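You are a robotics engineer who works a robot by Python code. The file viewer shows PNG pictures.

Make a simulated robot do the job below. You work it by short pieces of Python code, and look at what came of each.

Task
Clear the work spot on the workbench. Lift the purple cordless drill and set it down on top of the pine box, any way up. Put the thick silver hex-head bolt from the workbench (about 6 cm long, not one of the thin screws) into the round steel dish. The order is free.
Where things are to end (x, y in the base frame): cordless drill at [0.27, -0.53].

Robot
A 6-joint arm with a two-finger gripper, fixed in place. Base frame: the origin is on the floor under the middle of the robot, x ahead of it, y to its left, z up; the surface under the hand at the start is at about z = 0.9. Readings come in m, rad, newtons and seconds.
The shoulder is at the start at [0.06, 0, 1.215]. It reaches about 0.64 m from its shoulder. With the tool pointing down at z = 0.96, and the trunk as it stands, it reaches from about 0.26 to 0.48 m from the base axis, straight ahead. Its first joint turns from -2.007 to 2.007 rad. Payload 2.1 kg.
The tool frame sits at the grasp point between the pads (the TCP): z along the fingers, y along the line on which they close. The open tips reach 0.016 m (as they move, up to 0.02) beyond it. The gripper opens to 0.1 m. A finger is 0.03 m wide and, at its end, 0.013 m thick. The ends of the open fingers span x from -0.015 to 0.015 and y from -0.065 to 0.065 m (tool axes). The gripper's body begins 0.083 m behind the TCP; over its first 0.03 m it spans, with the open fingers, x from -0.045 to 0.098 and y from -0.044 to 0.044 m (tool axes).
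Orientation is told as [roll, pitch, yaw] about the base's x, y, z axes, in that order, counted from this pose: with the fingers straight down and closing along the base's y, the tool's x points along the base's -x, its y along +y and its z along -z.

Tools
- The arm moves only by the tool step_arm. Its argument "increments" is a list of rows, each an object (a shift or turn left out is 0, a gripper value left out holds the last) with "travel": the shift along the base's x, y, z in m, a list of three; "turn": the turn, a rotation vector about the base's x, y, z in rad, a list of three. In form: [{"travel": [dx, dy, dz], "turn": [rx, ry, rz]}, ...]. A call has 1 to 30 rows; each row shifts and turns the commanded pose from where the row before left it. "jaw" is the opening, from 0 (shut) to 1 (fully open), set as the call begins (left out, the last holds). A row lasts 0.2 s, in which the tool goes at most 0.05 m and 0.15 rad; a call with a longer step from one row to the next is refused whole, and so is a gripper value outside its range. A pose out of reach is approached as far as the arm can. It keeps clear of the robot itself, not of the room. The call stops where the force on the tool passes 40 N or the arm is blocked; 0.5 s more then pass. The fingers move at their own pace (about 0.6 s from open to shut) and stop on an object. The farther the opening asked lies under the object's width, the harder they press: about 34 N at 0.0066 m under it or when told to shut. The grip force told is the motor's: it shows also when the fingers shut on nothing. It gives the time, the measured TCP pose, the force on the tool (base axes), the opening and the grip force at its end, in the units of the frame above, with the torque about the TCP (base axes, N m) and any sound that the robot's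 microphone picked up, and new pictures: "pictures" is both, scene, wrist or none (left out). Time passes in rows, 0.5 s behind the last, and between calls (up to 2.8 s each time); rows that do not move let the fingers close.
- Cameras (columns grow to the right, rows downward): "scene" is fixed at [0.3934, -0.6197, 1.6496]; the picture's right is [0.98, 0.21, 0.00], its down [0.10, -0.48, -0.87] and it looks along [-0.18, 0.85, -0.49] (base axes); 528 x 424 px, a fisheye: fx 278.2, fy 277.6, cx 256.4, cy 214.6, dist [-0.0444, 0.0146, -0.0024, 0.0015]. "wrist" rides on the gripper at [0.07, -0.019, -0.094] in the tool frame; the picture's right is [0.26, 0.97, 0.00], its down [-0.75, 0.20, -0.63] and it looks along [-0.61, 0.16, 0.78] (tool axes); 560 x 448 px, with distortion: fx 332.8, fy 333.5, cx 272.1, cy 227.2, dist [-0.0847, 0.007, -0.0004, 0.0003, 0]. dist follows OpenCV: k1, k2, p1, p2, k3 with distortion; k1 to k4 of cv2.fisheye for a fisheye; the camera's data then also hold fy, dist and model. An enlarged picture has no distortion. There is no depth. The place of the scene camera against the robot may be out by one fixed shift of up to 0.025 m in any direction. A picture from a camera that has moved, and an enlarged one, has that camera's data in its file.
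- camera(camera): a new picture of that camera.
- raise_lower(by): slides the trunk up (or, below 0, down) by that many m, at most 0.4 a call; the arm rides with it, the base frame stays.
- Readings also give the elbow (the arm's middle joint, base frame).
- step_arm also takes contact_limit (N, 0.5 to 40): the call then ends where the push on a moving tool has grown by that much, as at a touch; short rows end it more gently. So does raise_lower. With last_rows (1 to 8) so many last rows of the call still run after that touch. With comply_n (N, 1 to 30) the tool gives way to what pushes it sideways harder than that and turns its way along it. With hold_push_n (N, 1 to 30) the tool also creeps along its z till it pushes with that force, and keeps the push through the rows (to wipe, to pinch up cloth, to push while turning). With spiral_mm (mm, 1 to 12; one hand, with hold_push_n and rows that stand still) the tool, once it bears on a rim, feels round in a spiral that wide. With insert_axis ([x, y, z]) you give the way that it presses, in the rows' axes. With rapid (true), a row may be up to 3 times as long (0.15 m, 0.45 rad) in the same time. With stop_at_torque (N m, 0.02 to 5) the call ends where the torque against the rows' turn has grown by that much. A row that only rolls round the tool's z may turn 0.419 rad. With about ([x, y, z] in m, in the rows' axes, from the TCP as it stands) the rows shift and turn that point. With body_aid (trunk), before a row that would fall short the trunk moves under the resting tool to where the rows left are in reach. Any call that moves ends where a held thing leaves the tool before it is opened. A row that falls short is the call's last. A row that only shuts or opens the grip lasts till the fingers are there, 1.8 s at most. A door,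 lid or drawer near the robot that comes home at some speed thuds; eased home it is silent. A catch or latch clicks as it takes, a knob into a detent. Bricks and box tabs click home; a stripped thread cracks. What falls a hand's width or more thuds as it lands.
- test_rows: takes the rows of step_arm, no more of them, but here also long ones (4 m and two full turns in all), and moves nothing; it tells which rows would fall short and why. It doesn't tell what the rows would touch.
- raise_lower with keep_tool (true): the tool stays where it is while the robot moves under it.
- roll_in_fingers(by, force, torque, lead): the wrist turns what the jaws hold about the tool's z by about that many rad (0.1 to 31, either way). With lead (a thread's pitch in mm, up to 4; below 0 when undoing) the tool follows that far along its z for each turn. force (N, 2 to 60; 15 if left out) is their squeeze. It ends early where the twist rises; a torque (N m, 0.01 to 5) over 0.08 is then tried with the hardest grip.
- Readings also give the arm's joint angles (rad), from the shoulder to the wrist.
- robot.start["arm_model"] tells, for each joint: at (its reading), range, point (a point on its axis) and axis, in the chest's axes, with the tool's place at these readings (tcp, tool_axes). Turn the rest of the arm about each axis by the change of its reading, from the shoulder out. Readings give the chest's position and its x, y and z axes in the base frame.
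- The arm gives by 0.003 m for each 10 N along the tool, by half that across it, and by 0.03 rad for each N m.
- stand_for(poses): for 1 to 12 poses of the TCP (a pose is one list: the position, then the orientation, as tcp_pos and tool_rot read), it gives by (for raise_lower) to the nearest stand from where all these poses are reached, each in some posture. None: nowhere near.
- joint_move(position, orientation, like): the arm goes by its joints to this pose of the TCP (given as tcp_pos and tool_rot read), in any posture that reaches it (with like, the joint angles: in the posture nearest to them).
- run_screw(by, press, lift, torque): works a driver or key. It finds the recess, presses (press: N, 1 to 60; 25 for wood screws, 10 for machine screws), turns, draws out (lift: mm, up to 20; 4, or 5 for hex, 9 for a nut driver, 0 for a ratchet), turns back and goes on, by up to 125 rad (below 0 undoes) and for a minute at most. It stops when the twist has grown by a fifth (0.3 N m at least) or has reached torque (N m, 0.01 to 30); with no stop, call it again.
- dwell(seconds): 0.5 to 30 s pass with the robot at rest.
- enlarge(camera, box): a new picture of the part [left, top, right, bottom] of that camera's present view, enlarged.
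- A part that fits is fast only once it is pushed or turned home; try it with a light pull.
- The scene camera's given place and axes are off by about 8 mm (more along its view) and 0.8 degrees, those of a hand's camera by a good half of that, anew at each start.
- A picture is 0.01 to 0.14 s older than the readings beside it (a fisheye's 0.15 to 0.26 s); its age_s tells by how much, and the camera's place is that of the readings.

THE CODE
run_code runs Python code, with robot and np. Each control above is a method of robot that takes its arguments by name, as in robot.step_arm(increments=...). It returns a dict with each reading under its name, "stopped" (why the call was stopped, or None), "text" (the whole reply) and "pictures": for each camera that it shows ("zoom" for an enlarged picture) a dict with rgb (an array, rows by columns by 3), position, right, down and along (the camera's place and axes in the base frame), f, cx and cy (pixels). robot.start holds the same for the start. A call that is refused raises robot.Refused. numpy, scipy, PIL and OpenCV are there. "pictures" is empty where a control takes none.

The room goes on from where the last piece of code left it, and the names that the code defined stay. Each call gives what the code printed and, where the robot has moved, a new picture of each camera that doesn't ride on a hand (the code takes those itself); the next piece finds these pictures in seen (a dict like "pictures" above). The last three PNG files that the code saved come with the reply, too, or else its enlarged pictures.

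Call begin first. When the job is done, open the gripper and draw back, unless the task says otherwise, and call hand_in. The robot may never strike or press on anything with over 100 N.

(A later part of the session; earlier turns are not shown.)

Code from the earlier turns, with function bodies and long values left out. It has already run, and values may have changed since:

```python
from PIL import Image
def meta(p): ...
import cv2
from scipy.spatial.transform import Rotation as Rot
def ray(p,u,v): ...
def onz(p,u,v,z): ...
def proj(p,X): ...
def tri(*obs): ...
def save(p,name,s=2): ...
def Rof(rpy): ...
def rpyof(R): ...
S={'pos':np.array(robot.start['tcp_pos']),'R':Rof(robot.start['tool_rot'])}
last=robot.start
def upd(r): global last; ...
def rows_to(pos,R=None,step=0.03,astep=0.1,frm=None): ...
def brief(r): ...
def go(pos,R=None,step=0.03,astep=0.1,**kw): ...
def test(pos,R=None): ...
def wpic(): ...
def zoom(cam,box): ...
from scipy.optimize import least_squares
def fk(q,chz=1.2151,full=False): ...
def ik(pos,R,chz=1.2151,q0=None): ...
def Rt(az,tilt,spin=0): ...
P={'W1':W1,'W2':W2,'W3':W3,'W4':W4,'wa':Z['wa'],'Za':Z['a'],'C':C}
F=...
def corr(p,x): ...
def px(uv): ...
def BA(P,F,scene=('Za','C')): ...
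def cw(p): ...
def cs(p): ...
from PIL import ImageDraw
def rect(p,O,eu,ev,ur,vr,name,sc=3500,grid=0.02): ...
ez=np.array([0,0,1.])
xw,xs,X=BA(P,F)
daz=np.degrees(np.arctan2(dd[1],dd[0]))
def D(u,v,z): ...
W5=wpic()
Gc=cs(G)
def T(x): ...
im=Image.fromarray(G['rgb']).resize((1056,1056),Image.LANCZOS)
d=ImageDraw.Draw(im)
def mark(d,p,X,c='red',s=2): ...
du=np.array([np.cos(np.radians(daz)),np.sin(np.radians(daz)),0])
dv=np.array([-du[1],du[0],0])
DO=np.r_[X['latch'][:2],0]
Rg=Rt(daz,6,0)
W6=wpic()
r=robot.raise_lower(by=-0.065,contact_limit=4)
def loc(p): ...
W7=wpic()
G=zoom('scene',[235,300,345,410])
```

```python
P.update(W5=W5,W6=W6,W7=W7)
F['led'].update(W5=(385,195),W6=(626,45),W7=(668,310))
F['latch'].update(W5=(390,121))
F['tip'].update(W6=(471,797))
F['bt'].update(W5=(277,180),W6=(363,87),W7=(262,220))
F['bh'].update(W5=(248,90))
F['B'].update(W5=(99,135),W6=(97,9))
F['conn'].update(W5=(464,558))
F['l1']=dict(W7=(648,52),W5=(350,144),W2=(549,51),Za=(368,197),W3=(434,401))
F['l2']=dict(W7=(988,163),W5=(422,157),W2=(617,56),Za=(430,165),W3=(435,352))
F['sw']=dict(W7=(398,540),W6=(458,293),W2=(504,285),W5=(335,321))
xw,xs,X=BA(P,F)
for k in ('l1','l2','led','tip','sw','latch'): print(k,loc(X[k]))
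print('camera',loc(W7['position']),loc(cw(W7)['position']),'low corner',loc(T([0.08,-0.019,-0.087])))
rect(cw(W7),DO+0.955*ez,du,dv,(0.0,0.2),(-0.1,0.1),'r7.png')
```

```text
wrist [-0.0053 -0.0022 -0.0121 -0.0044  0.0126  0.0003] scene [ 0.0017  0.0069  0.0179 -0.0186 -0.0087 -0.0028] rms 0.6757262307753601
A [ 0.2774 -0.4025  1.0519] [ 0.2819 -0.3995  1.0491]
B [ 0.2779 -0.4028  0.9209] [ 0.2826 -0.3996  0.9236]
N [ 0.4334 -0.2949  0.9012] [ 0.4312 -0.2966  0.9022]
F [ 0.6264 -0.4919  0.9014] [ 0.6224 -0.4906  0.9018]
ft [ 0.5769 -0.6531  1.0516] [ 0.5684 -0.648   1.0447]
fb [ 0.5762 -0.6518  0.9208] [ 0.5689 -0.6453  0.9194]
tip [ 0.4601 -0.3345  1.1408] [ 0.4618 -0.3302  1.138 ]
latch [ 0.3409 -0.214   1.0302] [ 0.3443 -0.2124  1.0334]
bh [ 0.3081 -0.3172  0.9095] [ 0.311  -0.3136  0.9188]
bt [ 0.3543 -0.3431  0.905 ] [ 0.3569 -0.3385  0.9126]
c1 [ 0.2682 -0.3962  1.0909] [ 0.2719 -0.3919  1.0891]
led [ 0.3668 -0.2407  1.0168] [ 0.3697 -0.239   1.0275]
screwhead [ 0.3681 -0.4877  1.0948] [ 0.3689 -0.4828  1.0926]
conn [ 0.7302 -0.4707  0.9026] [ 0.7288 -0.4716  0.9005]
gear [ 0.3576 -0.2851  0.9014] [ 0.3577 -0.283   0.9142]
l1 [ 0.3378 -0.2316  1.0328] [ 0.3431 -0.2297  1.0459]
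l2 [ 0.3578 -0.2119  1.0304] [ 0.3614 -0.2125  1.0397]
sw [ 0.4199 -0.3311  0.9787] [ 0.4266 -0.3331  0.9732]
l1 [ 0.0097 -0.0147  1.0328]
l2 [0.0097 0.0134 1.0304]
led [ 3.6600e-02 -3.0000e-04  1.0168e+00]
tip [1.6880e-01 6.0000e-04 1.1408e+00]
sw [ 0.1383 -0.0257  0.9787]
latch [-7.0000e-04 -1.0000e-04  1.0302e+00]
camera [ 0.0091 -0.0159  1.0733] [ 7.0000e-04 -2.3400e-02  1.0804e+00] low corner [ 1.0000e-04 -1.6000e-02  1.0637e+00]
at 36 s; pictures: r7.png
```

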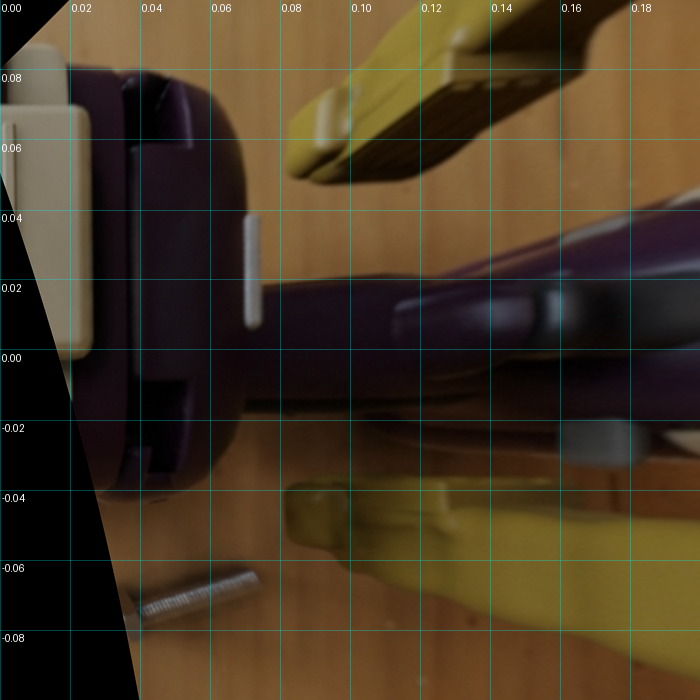

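```python
r=robot.raise_lower(by=-0.027,contact_limit=3);upd(r);brief(r)
print(loc(S['pos']))
W8=wpic(); save(W8,'w8.png')
G=zoom('scene',[245,325,325,405]); save(G,'g.png')
```

```text
{'time_s': 38.1, 'stopped': None, 'tcp_pos': [0.4056, -0.2762, 0.9596], 'tool_rot': [0.005, -0.102, -0.803], 'wrist_force': [0.4, -0.9, 0.2], 'torque': [-0.03, -0.02, -0.03], 'width': 0.0706, 'grip_force': 0.1, 'joint angles': [0.67, 1.304, 0.0, 0.569, -0.009, 1.169, 0.134], 'elbow': [0.2324, -0.1329, 1.2066], 'chest position': [0.0013, 0.0, 1.181]}
[0.0891 0.0025 0.9596]
at 38 s; pictures: scene, w8.png, g.png
```

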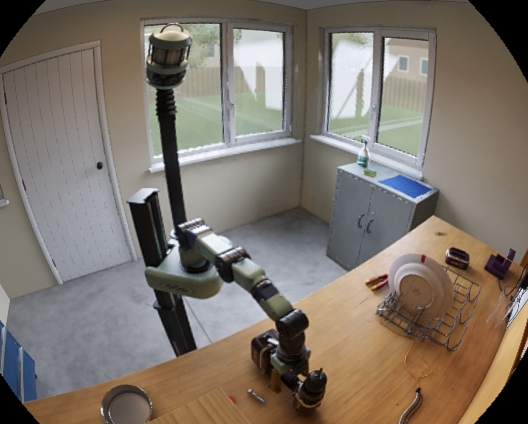

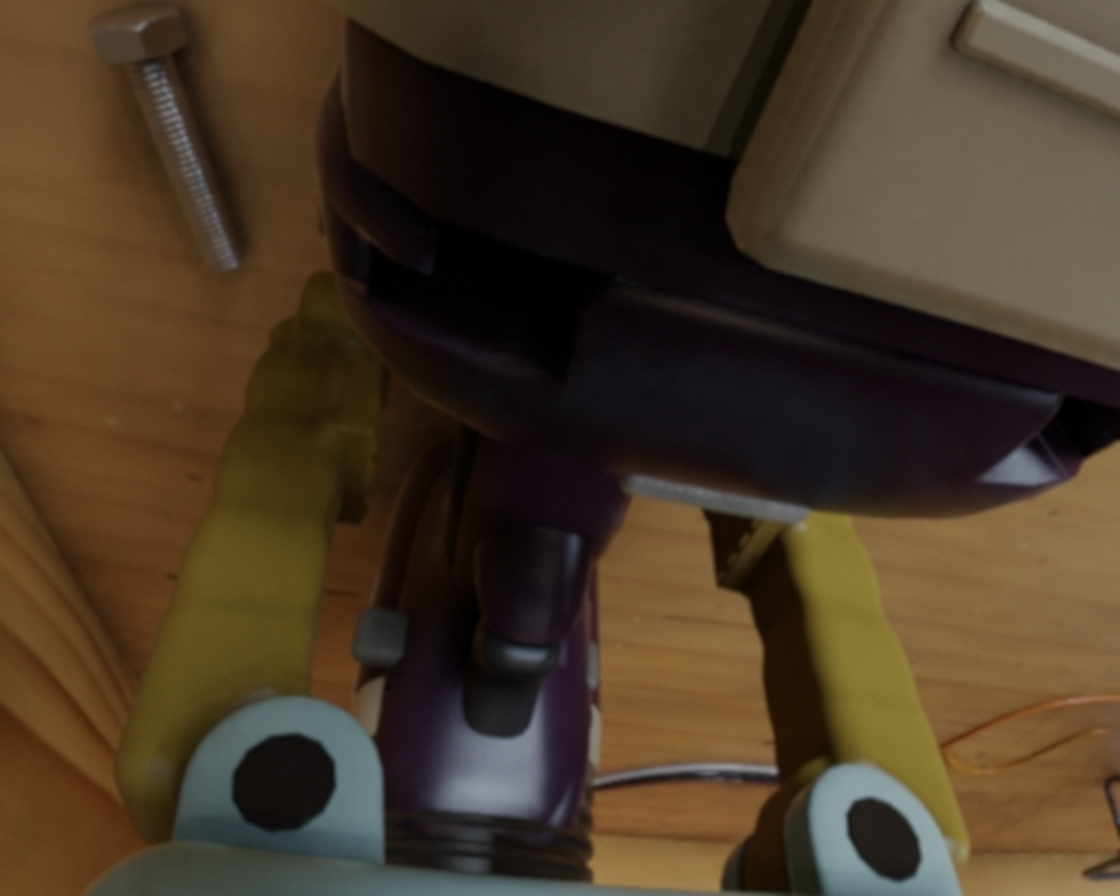

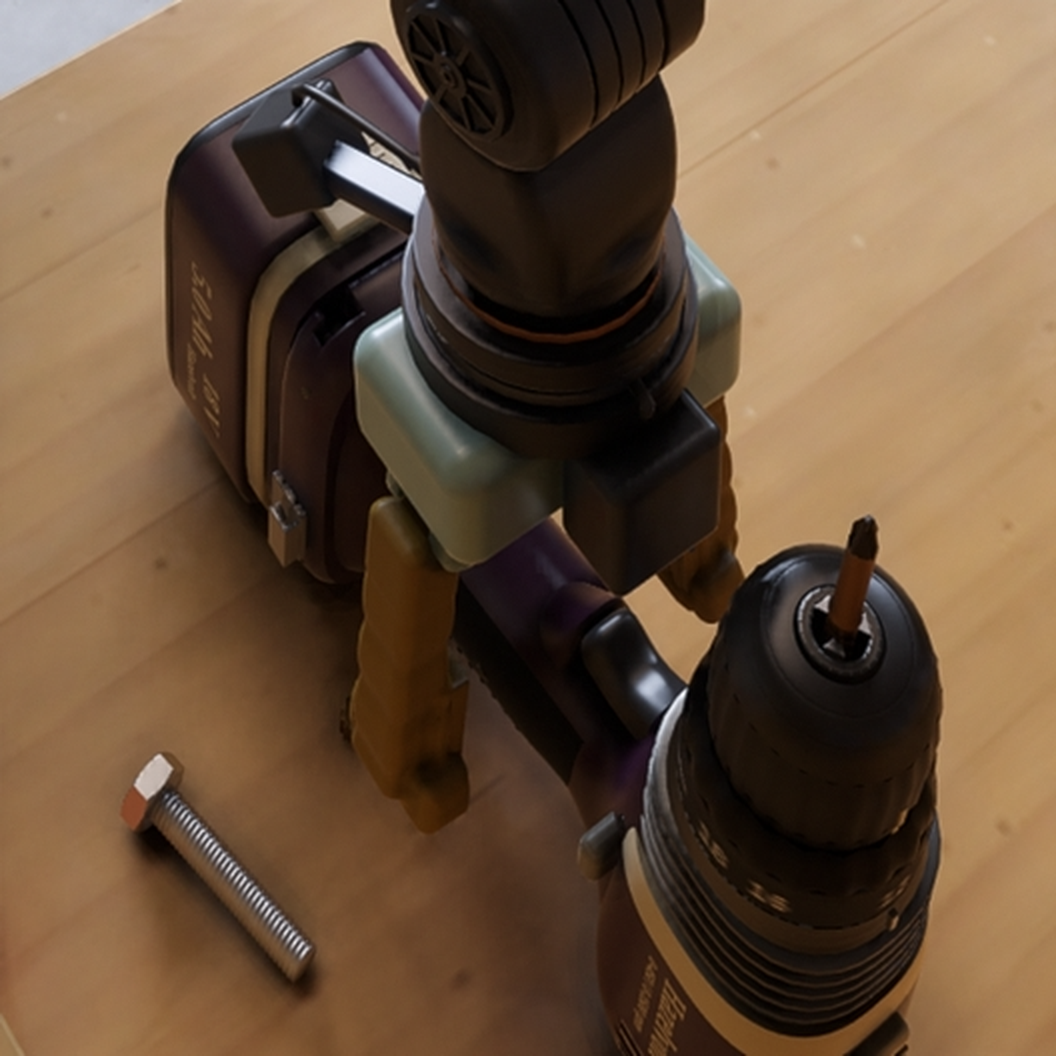

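```python
r=robot.step_arm(increments=[{'travel':[0,0,-0.002]}]*2,contact_limit=3);upd(r);brief(r)
r=robot.dwell(seconds=1.0);upd(r);brief(r); F0=np.array(r['wrist_force']);T0=np.array(r['torque'])
r=robot.step_arm(increments=[{}]*3,jaw=0.42);upd(r);brief(r)
r=robot.step_arm(increments=[{}]*5,jaw=0.0);upd(r);brief(r)
print(loc(S['pos']))
W9=wpic(); save(W9,'w9.png')
G=zoom('scene',[245,325,325,405]); save(G,'g.png')
```

```text
{'time_s': 39.6, 'stopped': None, 'tcp_pos': [0.4053, -0.2759, 0.956], 'tool_rot': [0.005, -0.102, -0.803], 'wrist_force': [0.1, 0.3, -0.3], 'torque': [0.02, 0.02, 0.02], 'width': 0.0706, 'grip_force': 0.1, 'joint angles': [0.672, 1.307, 0.0, 0.581, -0.009, 1.154, 0.134], 'elbow': [0.2324, -0.1329, 1.2066], 'chest position': [0.0014, 0.0, 1.1811]}
  >> ["joints allow a turn about the tool's z of: [2.793, -3.142]"]
{'time_s': 40.6, 'stopped': None, 'tcp_pos': [0.4051, -0.2759, 0.9558], 'tool_rot': [0.005, -0.102, -0.803], 'wrist_force': [0.5, -0.7, -0.6], 'torque': [0.02, -0.01, 0.01], 'width': 0.0706, 'grip_force': 0.0, 'joint angles': [0.672, 1.307, 0.0, 0.579, -0.009, 1.154, 0.134], 'elbow': [0.2326, -0.1368, 1.2062], 'chest position': [0.0014, 0.0, 1.1811]}
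  >> ['mean force: [0.0, -0.05, -0.15]']
{'time_s': 41.5, 'stopped': None, 'tcp_pos': [0.4052, -0.2758, 0.9558], 'tool_rot': [0.005, -0.102, -0.803], 'wrist_force': [-0.7, 0.8, 0.5], 'torque': [0.01, -0.01, 0.03], 'width': 0.0425, 'grip_force': 0.1, 'joint angles': [0.672, 1.307, 0.0, 0.579, -0.009, 1.154, 0.134], 'elbow': [0.2326, -0.1368, 1.2062], 'chest position': [0.0013, 0.0, 1.1811]}
  >> ['mean force: [0.29, 0.0, -0.1]', "joints allow a turn about the tool's z of: [2.793, -3.142]"]
{'time_s': 43.3, 'stopped': None, 'tcp_pos': [0.4046, -0.2758, 0.9553], 'tool_rot': [0.005, -0.103, -0.801], 'wrist_force': [-2.1, 0.0, 0.1], 'torque': [-0.02, -0.07, -0.01], 'width': 0.0324, 'grip_force': 33.6, 'joint angles': [0.672, 1.3, 0.0, 0.599, -0.009, 1.14, 0.133], 'elbow': [0.2313, -0.1338, 1.2084], 'chest position': [0.0013, -0.0001, 1.181]}
  >> ['mean force: [-1.07, 0.17, 0.11]', "joints allow a turn about the tool's z of: [2.793, -3.142]"]
[0.0881 0.0021 0.9553]
at 43 s; pictures: scene, w9.png, g.png
```

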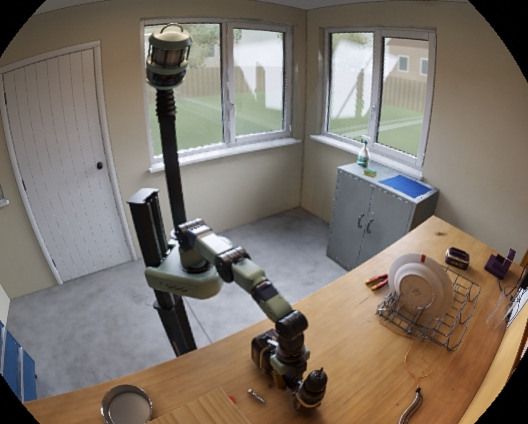

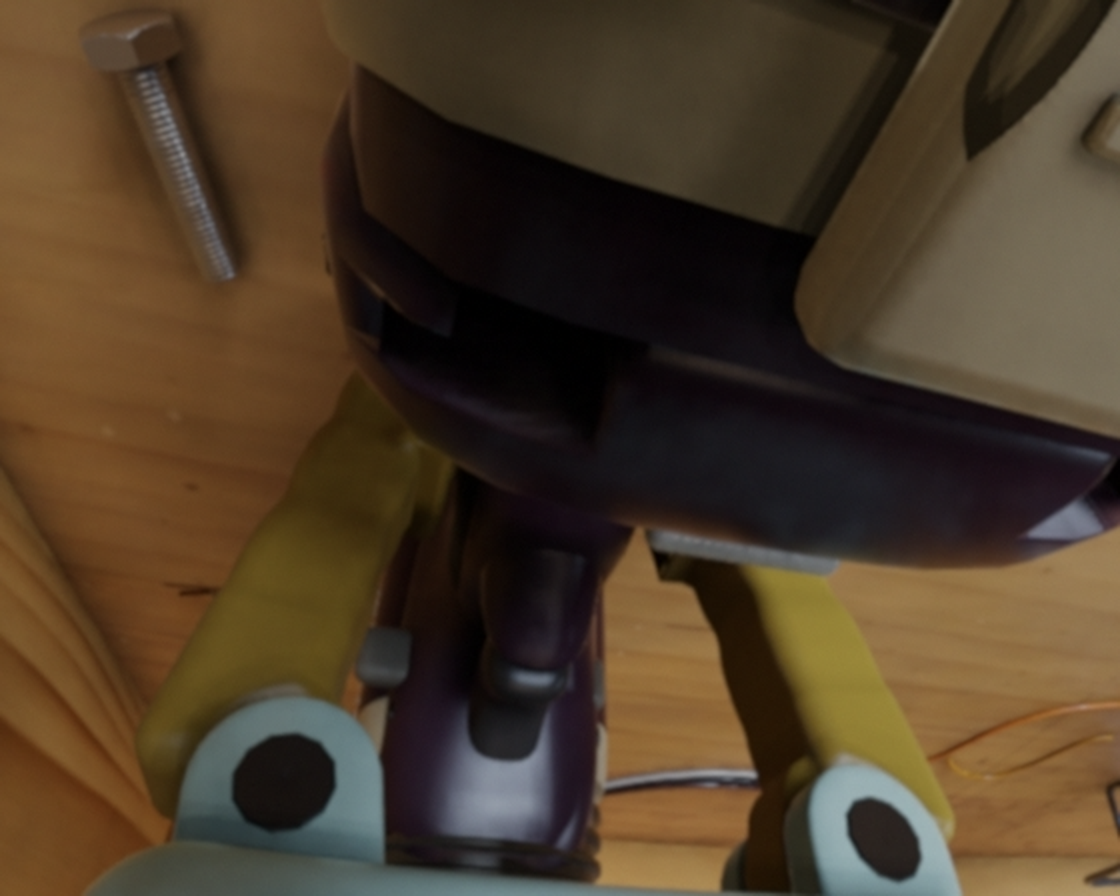

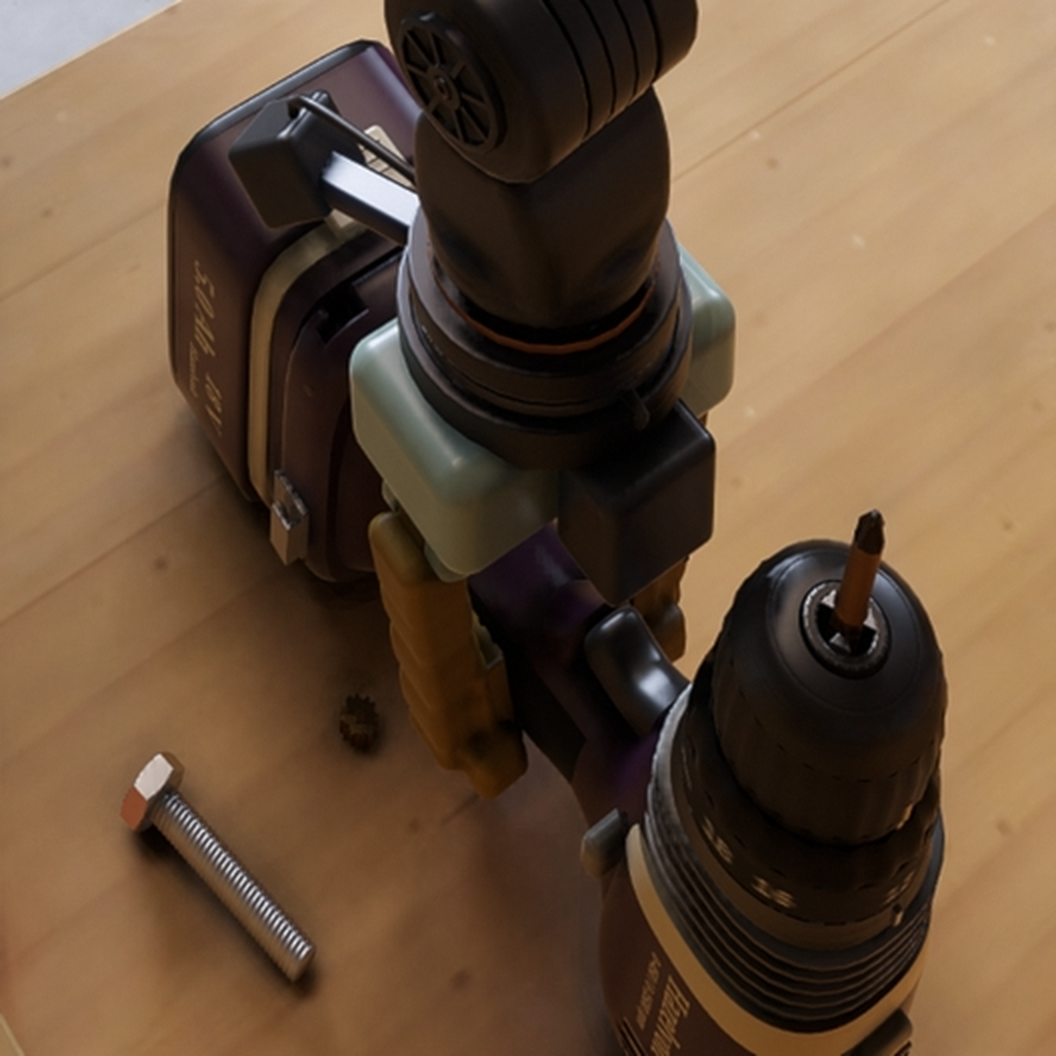

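```python
r=robot.step_arm(increments=[{'travel':[0,0,0.002]}]*8);upd(r);brief(r)
def weigh(n=3):
    Fs=[];Ts=[]
    for i in range(n):
        r=robot.dwell(seconds=0.5);upd(r);Fs.append(r['wrist_force']);Ts.append(r['torque'])
    Fm=np.mean(Fs,0);Tm=np.mean(Ts,0)
    print('F',Fm.round(2),'T',Tm.round(3),'width',r['width'],'com offset xy',(np.array([Tm[1],-Tm[0]])/-Fm[2]).round(4))
    return Fm,Tm
Fm,Tm=weigh(4)
print('com u,v',np.array([Tm[1],-Tm[0],0])@du/-Fm[2],np.array([Tm[1],-Tm[0],0])@dv/-Fm[2])
W10=wpic(); save(W10,'w10.png')
G=zoom('scene',[245,325,325,405]); save(G,'g.png')
```

```text
{'time_s': 45.4, 'stopped': None, 'tcp_pos': [0.4054, -0.2801, 0.9696], 'tool_rot': [0.003, -0.105, -0.801], 'wrist_force': [-0.2, 0.3, -18.9], 'torque': [-0.17, -0.12, -0.02], 'width': 0.0324, 'grip_force': 33.5, 'joint angles': [0.672, 1.25, 0.0, 0.62, -0.01, 1.164, 0.133], 'elbow': [0.23, -0.1357, 1.2208], 'chest position': [0.0035, -0.002, 1.1803]}
  >> ["joints allow a turn about the tool's z of: [2.793, -3.142]"]
F [ -0.02  -0.02 -18.7 ] T [-0.143 -0.14   0.005] width 0.0324 com offset xy [-0.0075  0.0076]
com u,v -0.010682641236113868 -1.049444490301851e-05
at 47 s; pictures: scene, w10.png, g.png
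```

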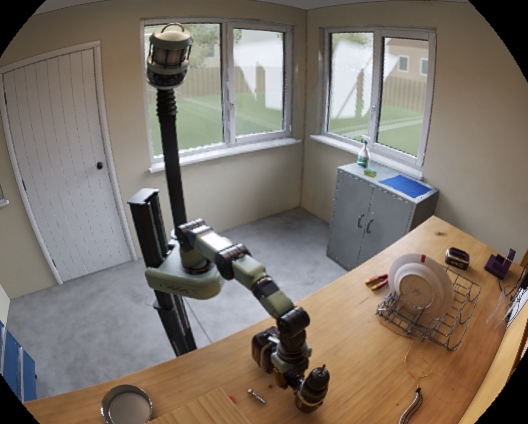

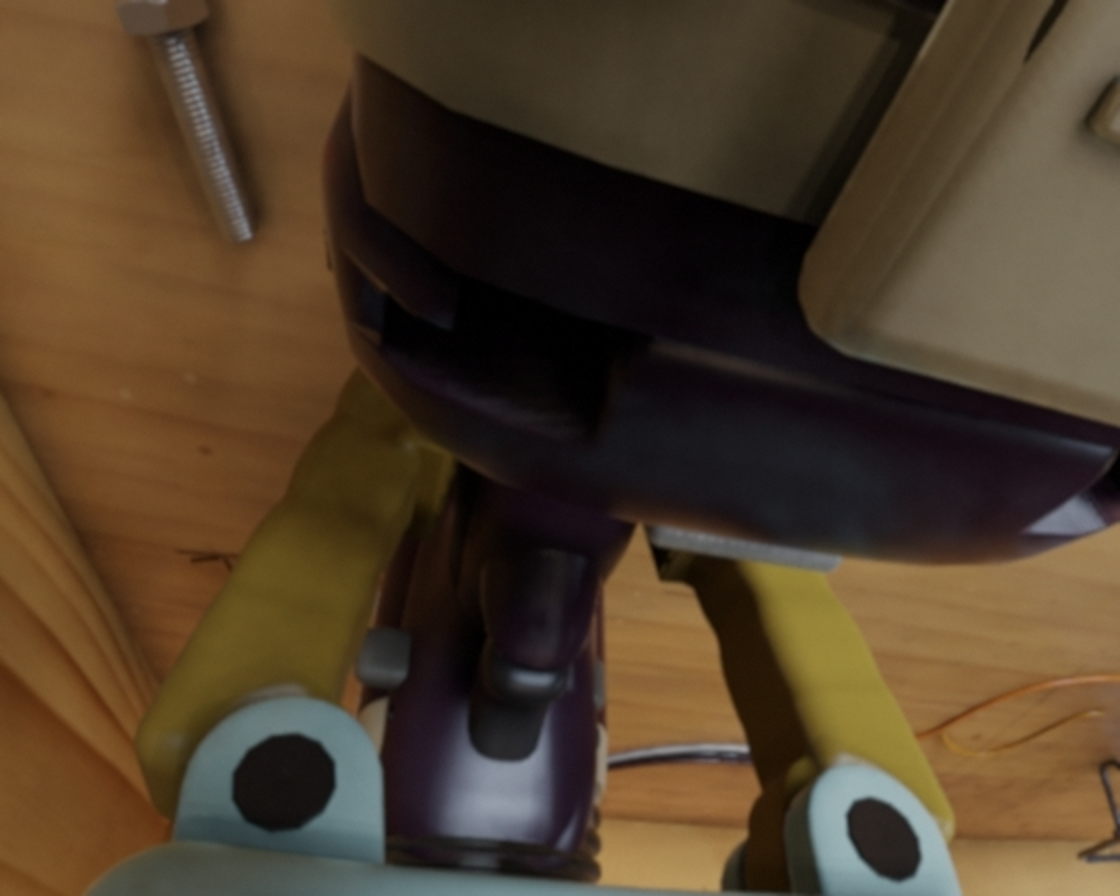

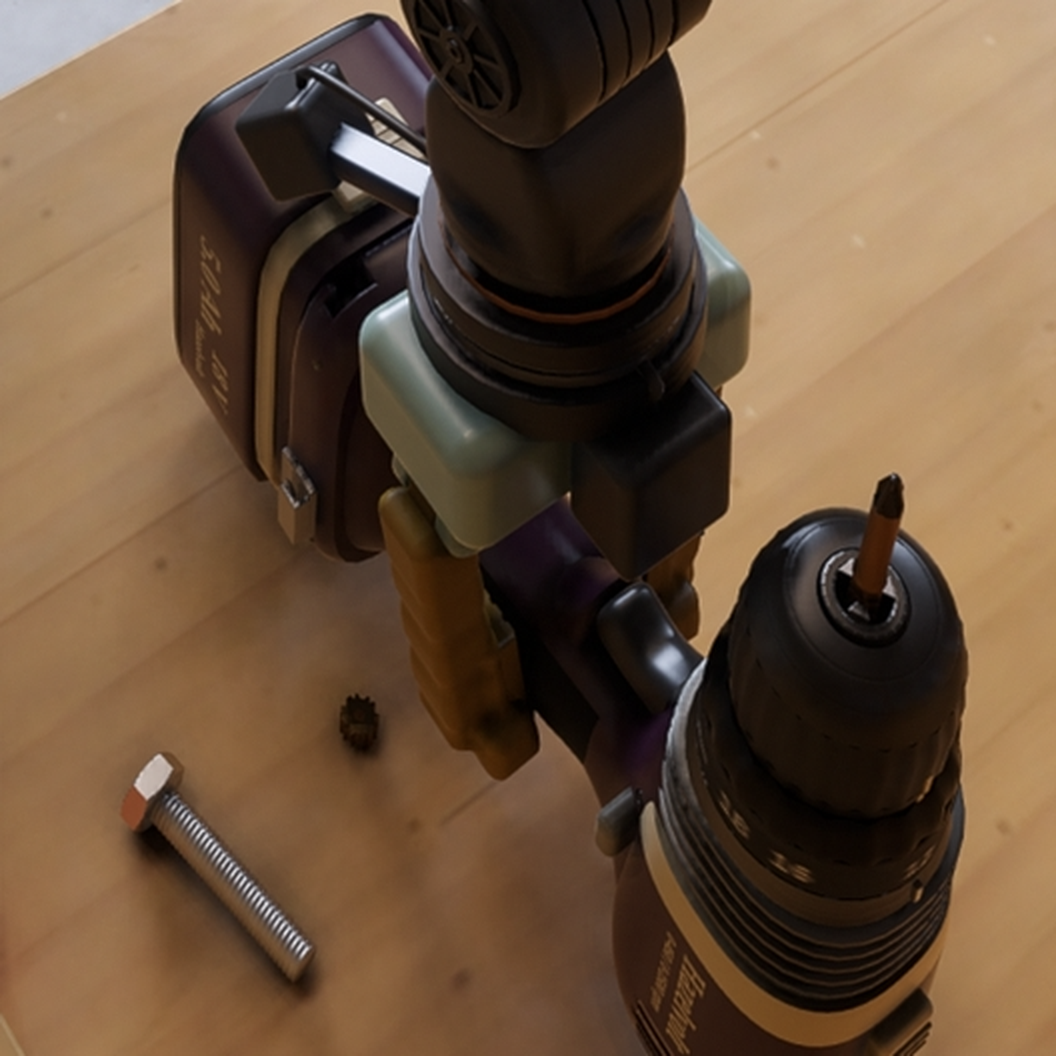

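```python
def track(p,ref=None):
    ref=W10 if ref is None else ref
    out=[]
    for (u,v,h) in [(192,328,20),(258,355,28),(370,272,30)]:
        a=cv2.cvtColor(ref['rgb'],cv2.COLOR_RGB2GRAY)[v-h:v+h,u-h:u+h]
        b=cv2.cvtColor(p['rgb'],cv2.COLOR_RGB2GRAY)
        m=cv2.matchTemplate(b,a,cv2.TM_CCOEFF_NORMED)
        m2=m[max(0,v-h-50):v-h+50,u-h-40:u-h+40];y,x=np.unravel_index(m2.argmax(),m2.shape)
        out.append((int(x-40),int(y+max(0,v-h-50)-(v-h)),round(float(m2.max()),2)))
    return out
r=robot.raise_lower(by=0.09,contact_limit=15);upd(r);brief(r)
print(track(wpic()))
for t,u in [(21,0.09),(36,0.10),(51,0.12),(66,0.14),(81,0.16),(96,0.17)]:
    print(t,ik(D(u,0.002,1.06),Rt(daz,t,0),1.27))
go(D(0.09,0.002,1.06),Rt(daz,21,0),step=0.006,astep=0.025)
weigh(); w=wpic(); print(track(w))
go(D(0.10,0.002,1.06),Rt(daz,36,0),step=0.006,astep=0.025)
weigh(); w=wpic(); print(track(w)); save(w,'w.png')
```

```text
{'time_s': 53.5, 'stopped': None, 'tcp_pos': [0.4079, -0.2767, 1.0605], 'tool_rot': [0.003, -0.105, -0.801], 'wrist_force': [-0.5, 0.3, -18.4], 'torque': [-0.14, -0.15, -0.01], 'width': 0.0324, 'grip_force': 34.0, 'joint angles': [0.672, 1.246, 0.0, 0.607, -0.01, 1.18, 0.133], 'elbow': [0.2297, -0.1358, 1.3077], 'chest position': [0.0023, -0.0019, 1.2673]}
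[(0, 0, 0.93), (0, 0, 0.99), (-1, -2, 0.99)]
21 (array([ 0.65 ,  0.935,  0.   ,  1.355, -0.11 ,  0.491,  0.233]), 0.0)
36 (array([ 0.632,  0.872,  0.   ,  1.67 , -1.802,  0.098,  1.935]), 0.0)
51 (array([ 0.62 ,  0.957,  0.   ,  1.775,  0.291, -0.491, -0.148]), 0.0)
66 (array([ 0.614,  1.133,  0.   ,  1.736,  0.214, -0.884, -0.063]), 0.0)
81 (array([ 0.617,  1.375,  0.   ,  1.525,  0.191, -1.177, -0.046]), 0.0)
96 (array([ 0.621,  1.667,  0.   ,  1.158,  0.177, -1.364, -0.055]), 0.0)
{'time_s': 56.4, 'stopped': None, 'tcp_pos': [0.4027, -0.2779, 1.0598], 'tool_rot': [0.002, -0.359, -0.794], 'wrist_force': [-0.8, -0.1, -18.2], 'torque': [-0.24, -0.25, 0.02], 'width': 0.0324, 'grip_force': 33.1, 'joint angles': [0.654, 0.904, 0.0, 1.389, -0.099, 0.489, 0.218], 'elbow': [0.2121, -0.1147, 1.3785], 'chest position': [0.0022, -0.0018, 1.2673]}
  >> ["joints allow a turn about the tool's z of: [2.793, -3.142]"]
F [  0.03   0.43 -19.1 ] T [-0.293 -0.267  0.013] width 0.0324 com offset xy [-0.014   0.0154]
[(-2, 15, 0.89), (2, 2, 0.46), (-40, 37, 0.35)]
{'time_s': 60.8, 'stopped': None, 'tcp_pos': [0.4175, -0.2907, 1.065], 'tool_rot': [0.002, -0.626, -0.798], 'wrist_force': [-0.1, -0.4, -18.0], 'torque': [-0.35, -0.38, -0.04], 'width': 0.0324, 'grip_force': 33.4, 'joint angles': [0.639, 0.853, 0.0, 1.648, -1.374, 0.093, 1.503], 'elbow': [0.2044, -0.1111, 1.389], 'chest position': [0.0025, -0.0019, 1.2673]}
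  >> ["joints allow a turn about the tool's z of: [1.222, -5.061]"]
F [ -0.2   -0.27 -18.37] T [-0.35  -0.33  -0.003] width 0.0324 com offset xy [-0.018   0.0191]
[(-3, 16, 0.92), (2, 4, 0.46), (30, -27, 0.69)]
at 62 s; pictures: scene, w.png
```

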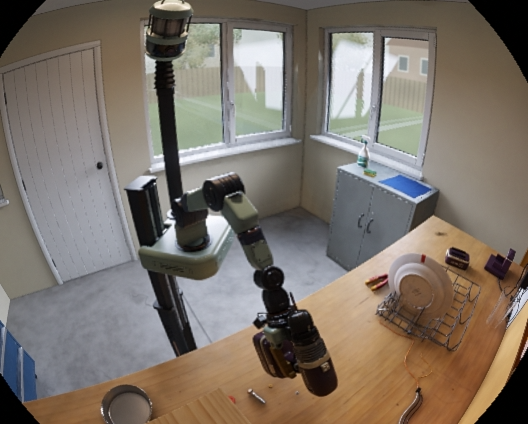

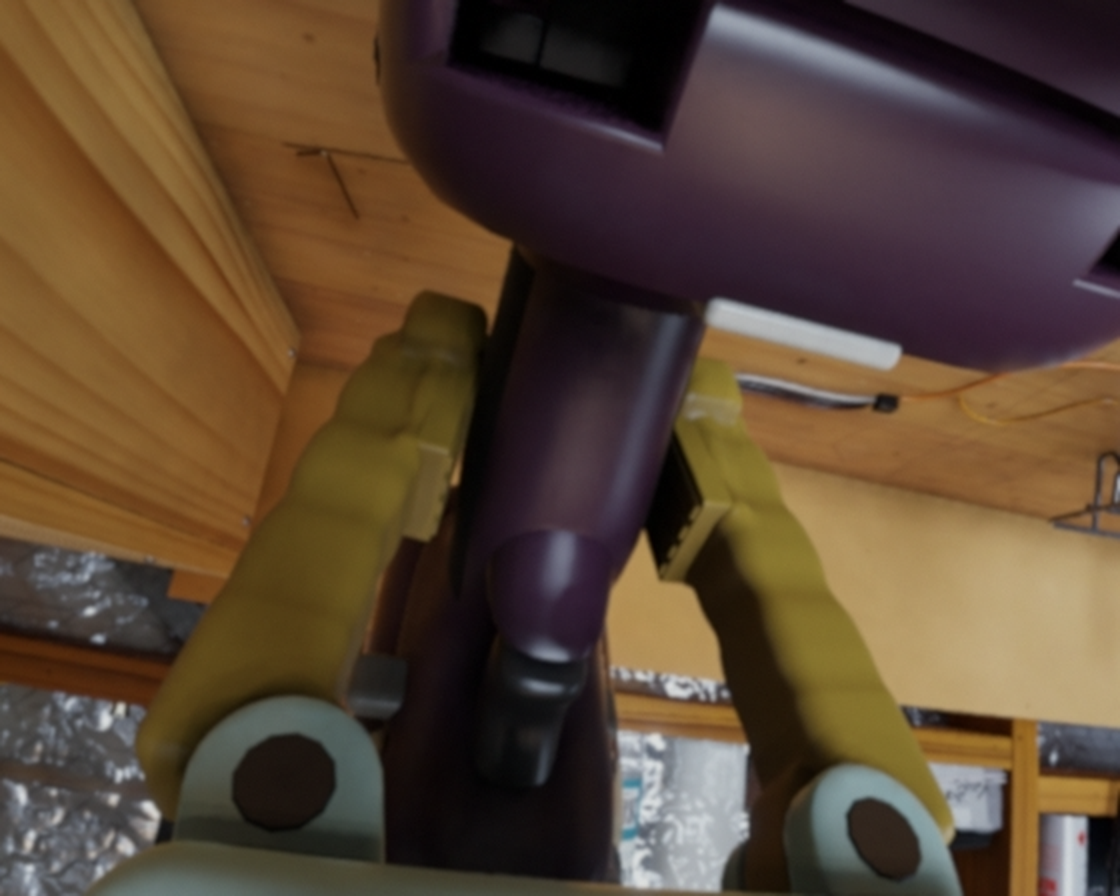

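```python
G=zoom('scene',[240,295,350,405]); save(G,'g.png')
W11=w
# pose of the drill in the tool frame before (W10) and after (W11): fit a turn about tool y + shift
pre=dict(ledL=(650,538),ledR=(838,560),sw=(383,657),trig=(503,757),bump=(520,667))
post=dict(ledL=(707,313),ledR=(899,357),sw=(375,686),trig=(512,785),bump=(540,660))
w8=dict(ledL=(625,484),ledR=(806,515),sw=(380,638),trig=(497,735),bump=(516,645))
w7=dict(ledL=(600,297),ledR=(738,326),sw=(398,540),trig=(502,620),bump=(520,528))
w6=dict(ledL=(593,38),ledR=(659,55),sw=(458,293),trig=(532,332),bump=(546,253))
pts={}
for k in pre:
    Xk,e=tri((cw(W8),*px(w8[k])),(cw(W7),*px(w7[k])),(cw(W6),*px(w6[k])));pts[k]=Xk;print(k,loc(Xk),e)
# tool pose at the grip
pg=np.array([0.4046,-0.2758,0.9553]);Rgr=Rof([0.005,-0.103,-0.801])
def fitdrill(p,obs,pos,R):
    def f(x):
        Rr=Rot.from_rotvec([0,x[0],0]).as_matrix()
        Xs=np.array([pos+R@(Rr@(Rgr.T@(pts[k]-pg))+x[1:4]) for k in obs])
        return np.r_[(proj(cw(p),Xs)-np.array([px(v) for v in obs.values()])).ravel(),x[1:4]/0.002]
    s=least_squares(f,np.zeros(4));print(np.degrees(s.x[0]).round(1),s.x[1:].round(4),s.fun.round(1));return s.x
fitdrill(W10,pre,np.array([0.4054,-0.2801,0.9696]),Rof([0.003,-0.105,-0.801]))
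xd=fitdrill(W11,post,S['pos'],S['R'])
```

```text
ledL [ 0.0379 -0.0078  1.0154] [0.0006, 0.0001, 0.0007]
ledR [0.0371 0.0087 1.0155] [0.0006, 0.0001, 0.0006]
sw [ 0.1394 -0.0258  0.9775] [0.001, 0.0003, 0.001]
trig [0.1351 0.0016 0.998 ] [0.0012, 0.0007, 0.0014]
bump [ 0.1074 -0.001   0.9924] [0.0013, 0.0006, 0.0014]
0.6 [ 0.0018  0.003  -0.0012] [-2.1 -1.8  0.4  1.5  0.3 -0.9  0.7  0.2  2.7  1.4  0.9  1.5 -0.6]
-10.6 [ 0.0066  0.0004 -0.0022] [-1.7  0.2  0.3 -0.6  1.3 -1.1  2.   0.3  0.1  1.8  3.3  0.2 -1.1]
at 62 s; pictures: g.png
```

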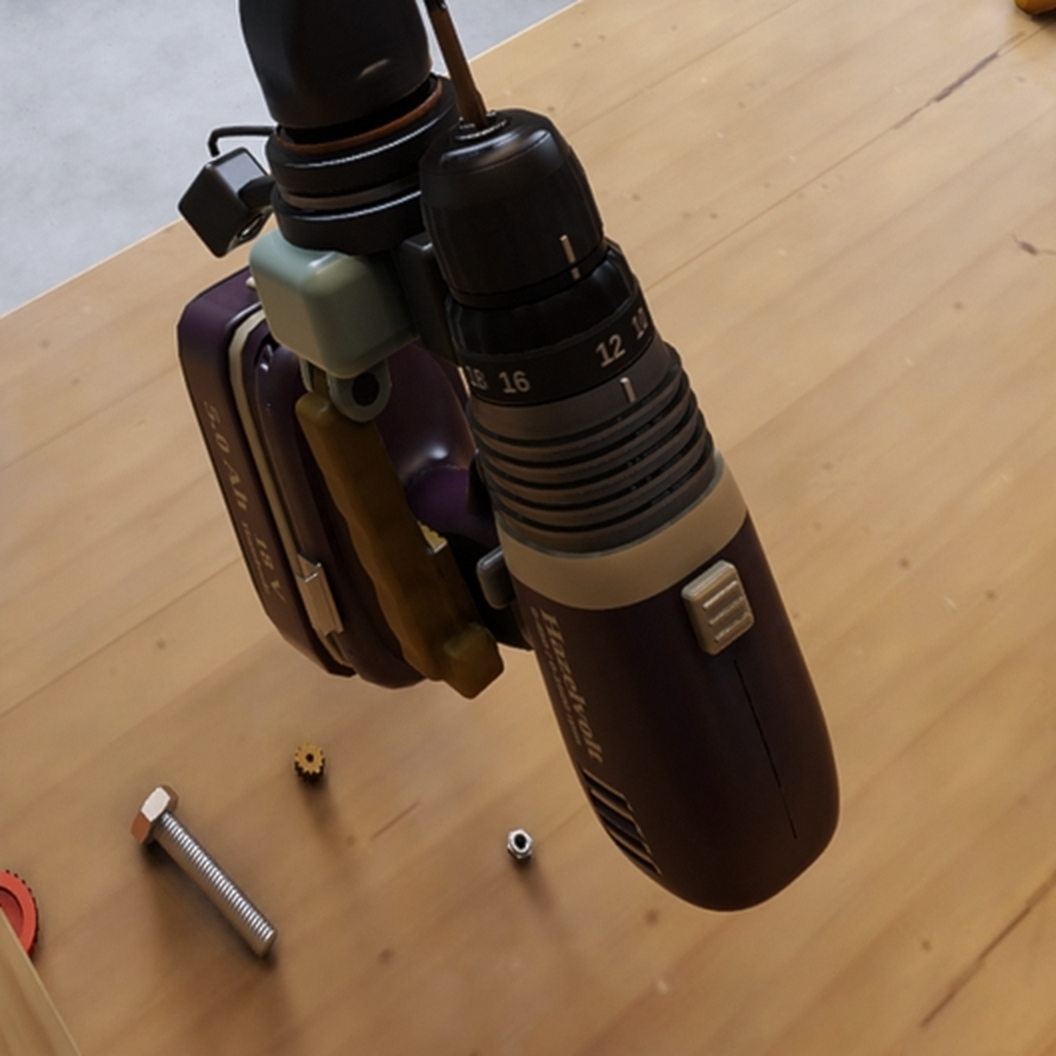

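```python
def radaz(p): return np.degrees(np.arctan2(p[1],p[0]-0.06))
def pol(rad,az,z): return np.array([0.06+rad*np.cos(np.radians(az)),rad*np.sin(np.radians(az)),z])
def track(p,ref=None):
    ref=W11 if ref is None else ref
    out=[]
    for (u,v,h) in [(190,343,16),(262,350,34),(400,166,50),(330,70,30)]:
        a=cv2.Laplacian(cv2.GaussianBlur(cv2.cvtColor(ref['rgb'],cv2.COLOR_RGB2GRAY).astype('f4'),(0,0),1.5),-1)[v-h:v+h,u-h:u+h]
        b=cv2.Laplacian(cv2.GaussianBlur(cv2.cvtColor(p['rgb'],cv2.COLOR_RGB2GRAY).astype('f4'),(0,0),1.5),-1)
        m=cv2.matchTemplate(b,a,cv2.TM_CCOEFF_NORMED)
        y0=max(0,v-h-50);m2=m[y0:v-h+50,u-h-40:u-h+40];y,x=np.unravel_index(m2.argmax(),m2.shape)
        out.append((int(x-40),int(y+y0-(v-h)),round(float(m2.max()),2)))
    return out
print(radaz(S['pos']))
print(ik(pol(0.48,-39,1.12),Rt(daz,36,0),1.267),ik(pol(0.48,-39,1.12),Rt(-39,36,0),1.267,q0=[.7,.8,0,1.4,0,.3,0]))
go(pol(0.48,-39,1.12),Rt(daz,36,0),step=0.005,astep=0.02)
print(track(wpic()))
go(pol(0.48,-39,1.12),Rt(-39,36,0),step=0.005,astep=0.012)
weigh(); w=wpic(); print(track(w)); save(w,'w.png'); print(radaz(S['pos']))
```

```text
-39.14757724752316
(array([ 0.639,  0.784,  0.   ,  1.461, -0.328,  0.288,  0.442]), 0.0) (array([ 0.681,  0.78 ,  0.   ,  1.471,  0.   ,  0.263, -0.   ]), 0.0)
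{'time_s': 65.9, 'stopped': None, 'tcp_pos': [0.4243, -0.2964, 1.1181], 'tool_rot': [-0.002, -0.635, -0.795], 'wrist_force': [0.4, -0.4, -17.9], 'torque': [-0.36, -0.3, 0.0], 'width': 0.0324, 'grip_force': 33.1, 'joint angles': [0.637, 0.731, 0.0, 1.576, -0.436, 0.227, 0.555], 'elbow': [0.194, -0.1012, 1.4106], 'chest position': [0.0022, -0.0019, 1.2673]}
  >> ["joints allow a turn about the tool's z of: [2.443, -3.665]"]
[(0, 0, 0.96), (0, 0, 0.99), (0, 0, 0.72), (0, 0, 0.99)]
{'time_s': 69.2, 'stopped': None, 'tcp_pos': [0.4355, -0.3027, 1.1193], 'tool_rot': [0.001, -0.631, -0.681], 'wrist_force': [-1.0, -0.4, -18.8], 'torque': [-0.3, -0.4, 0.0], 'width': 0.0324, 'grip_force': 33.4, 'joint angles': [0.679, 0.768, 0.0, 1.489, 0.0, 0.251, 0.002], 'elbow': [0.195, -0.1088, 1.4033], 'chest position': [0.0025, -0.0021, 1.2673]}
  >> ["joints allow a turn about the tool's z of: [2.967, -2.967]"]
F [ -0.1   0.2 -18.6] T [-0.317 -0.35   0.   ] width 0.0324 com offset xy [-0.0188  0.017 ]
[(0, 0, 0.95), (1, 0, 0.96), (0, 0, 0.71), (0, 0, 0.95)]
-39.0332650945589
at 71 s; pictures: scene, w.png
```

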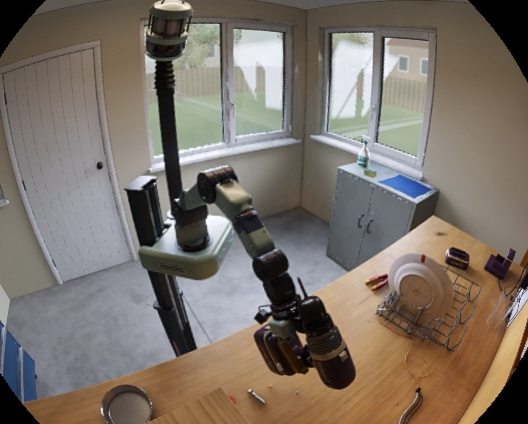

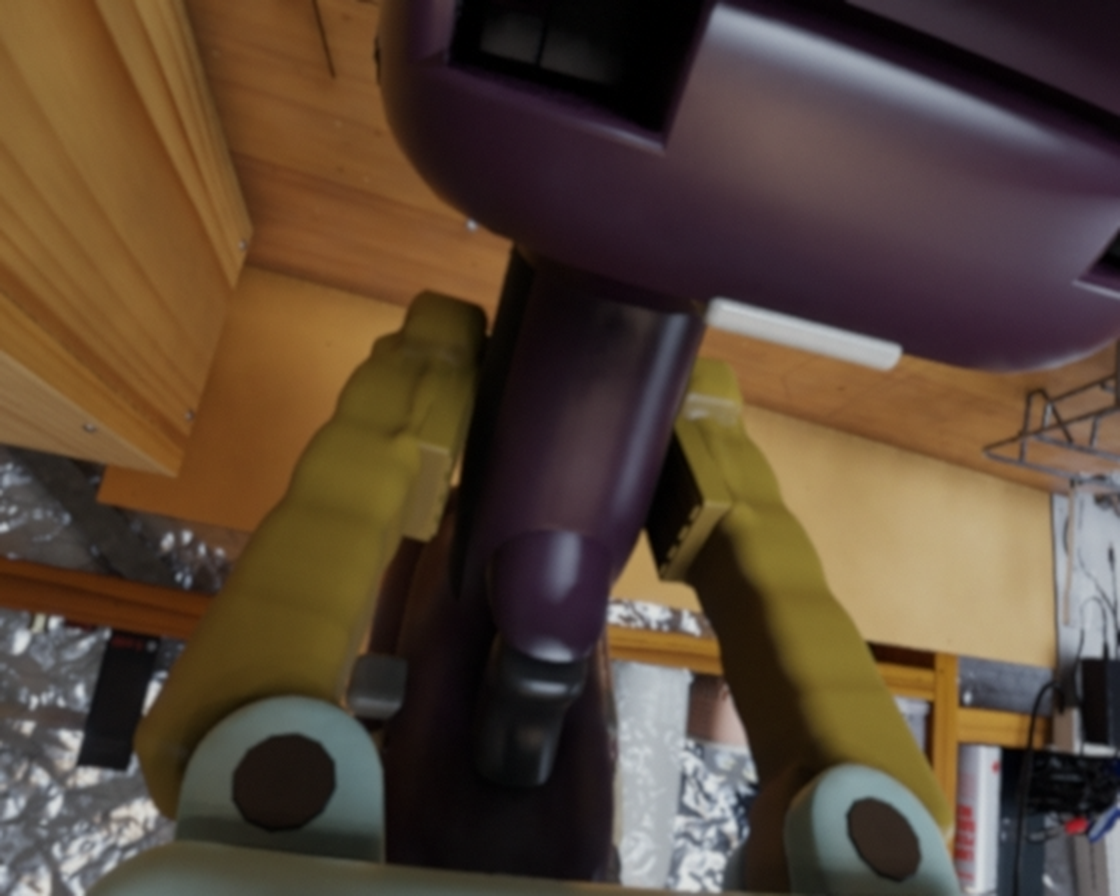

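```python
go(pol(0.53,-39,1.10),Rt(-39,60,0),step=0.006,astep=0.018)
weigh(); w=wpic(); t=track(w); print(t)
if abs(t[1][1])<4 and abs(last['joint angles'][4])<1:
    go(pol(0.56,-39,1.09),Rt(-39,85,0),step=0.006,astep=0.018)
    weigh(); w=wpic(); print(track(w))
save(w,'w.png')
uv=proj(cs(seen['scene']),S['pos'])[0]
G=zoom('scene',[int(uv[0]-65),294,int(uv[0]+65),424]); save(G,'g.png')
```

```text
{'time_s': 75.9, 'stopped': None, 'tcp_pos': [0.4741, -0.3332, 1.1006], 'tool_rot': [-0.004, -1.045, -0.682], 'wrist_force': [0.7, 0.6, -18.9], 'torque': [-0.31, -0.36, -0.03], 'width': 0.0324, 'grip_force': 32.9, 'joint angles': [0.674, 0.988, 0.0, 1.559, 0.021, -0.45, -0.014], 'elbow': [0.2149, -0.1257, 1.3624], 'chest position': [0.0041, -0.0019, 1.2676]}
  >> ["joints allow a turn about the tool's z of: [2.967, -2.967]"]
F [  0.03  -0.57 -18.67] T [-0.337 -0.373  0.   ] width 0.0324 com offset xy [-0.02   0.018]
[(-36, -1, 0.5), (1, 1, 0.4), (0, 0, 0.66), (0, 1, 0.82)]
{'time_s': 83.3, 'stopped': None, 'tcp_pos': [0.4964, -0.3529, 1.0908], 'tool_rot': [-0.037, -1.479, -0.645], 'wrist_force': [1.3, -0.4, -18.6], 'torque': [-0.26, -0.34, 0.01], 'width': 0.0324, 'grip_force': 33.4, 'joint angles': [0.681, 1.384, 0.0, 1.286, 0.0, -1.009, -0.003], 'elbow': [0.2301, -0.1371, 1.2803], 'chest position': [0.004, -0.002, 1.2676]}
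  >> ["joints allow a turn about the tool's z of: [2.967, -2.967]"]
F [ -0.3   -0.6  -18.33] T [-0.27 -0.35  0.01] width 0.0324 com offset xy [-0.0191  0.0147]
[(-36, -1, 0.53), (-6, 21, 0.3), (1, 0, 0.36), (0, 4, 0.64)]
at 85 s; pictures: scene, w.png, g.png
```

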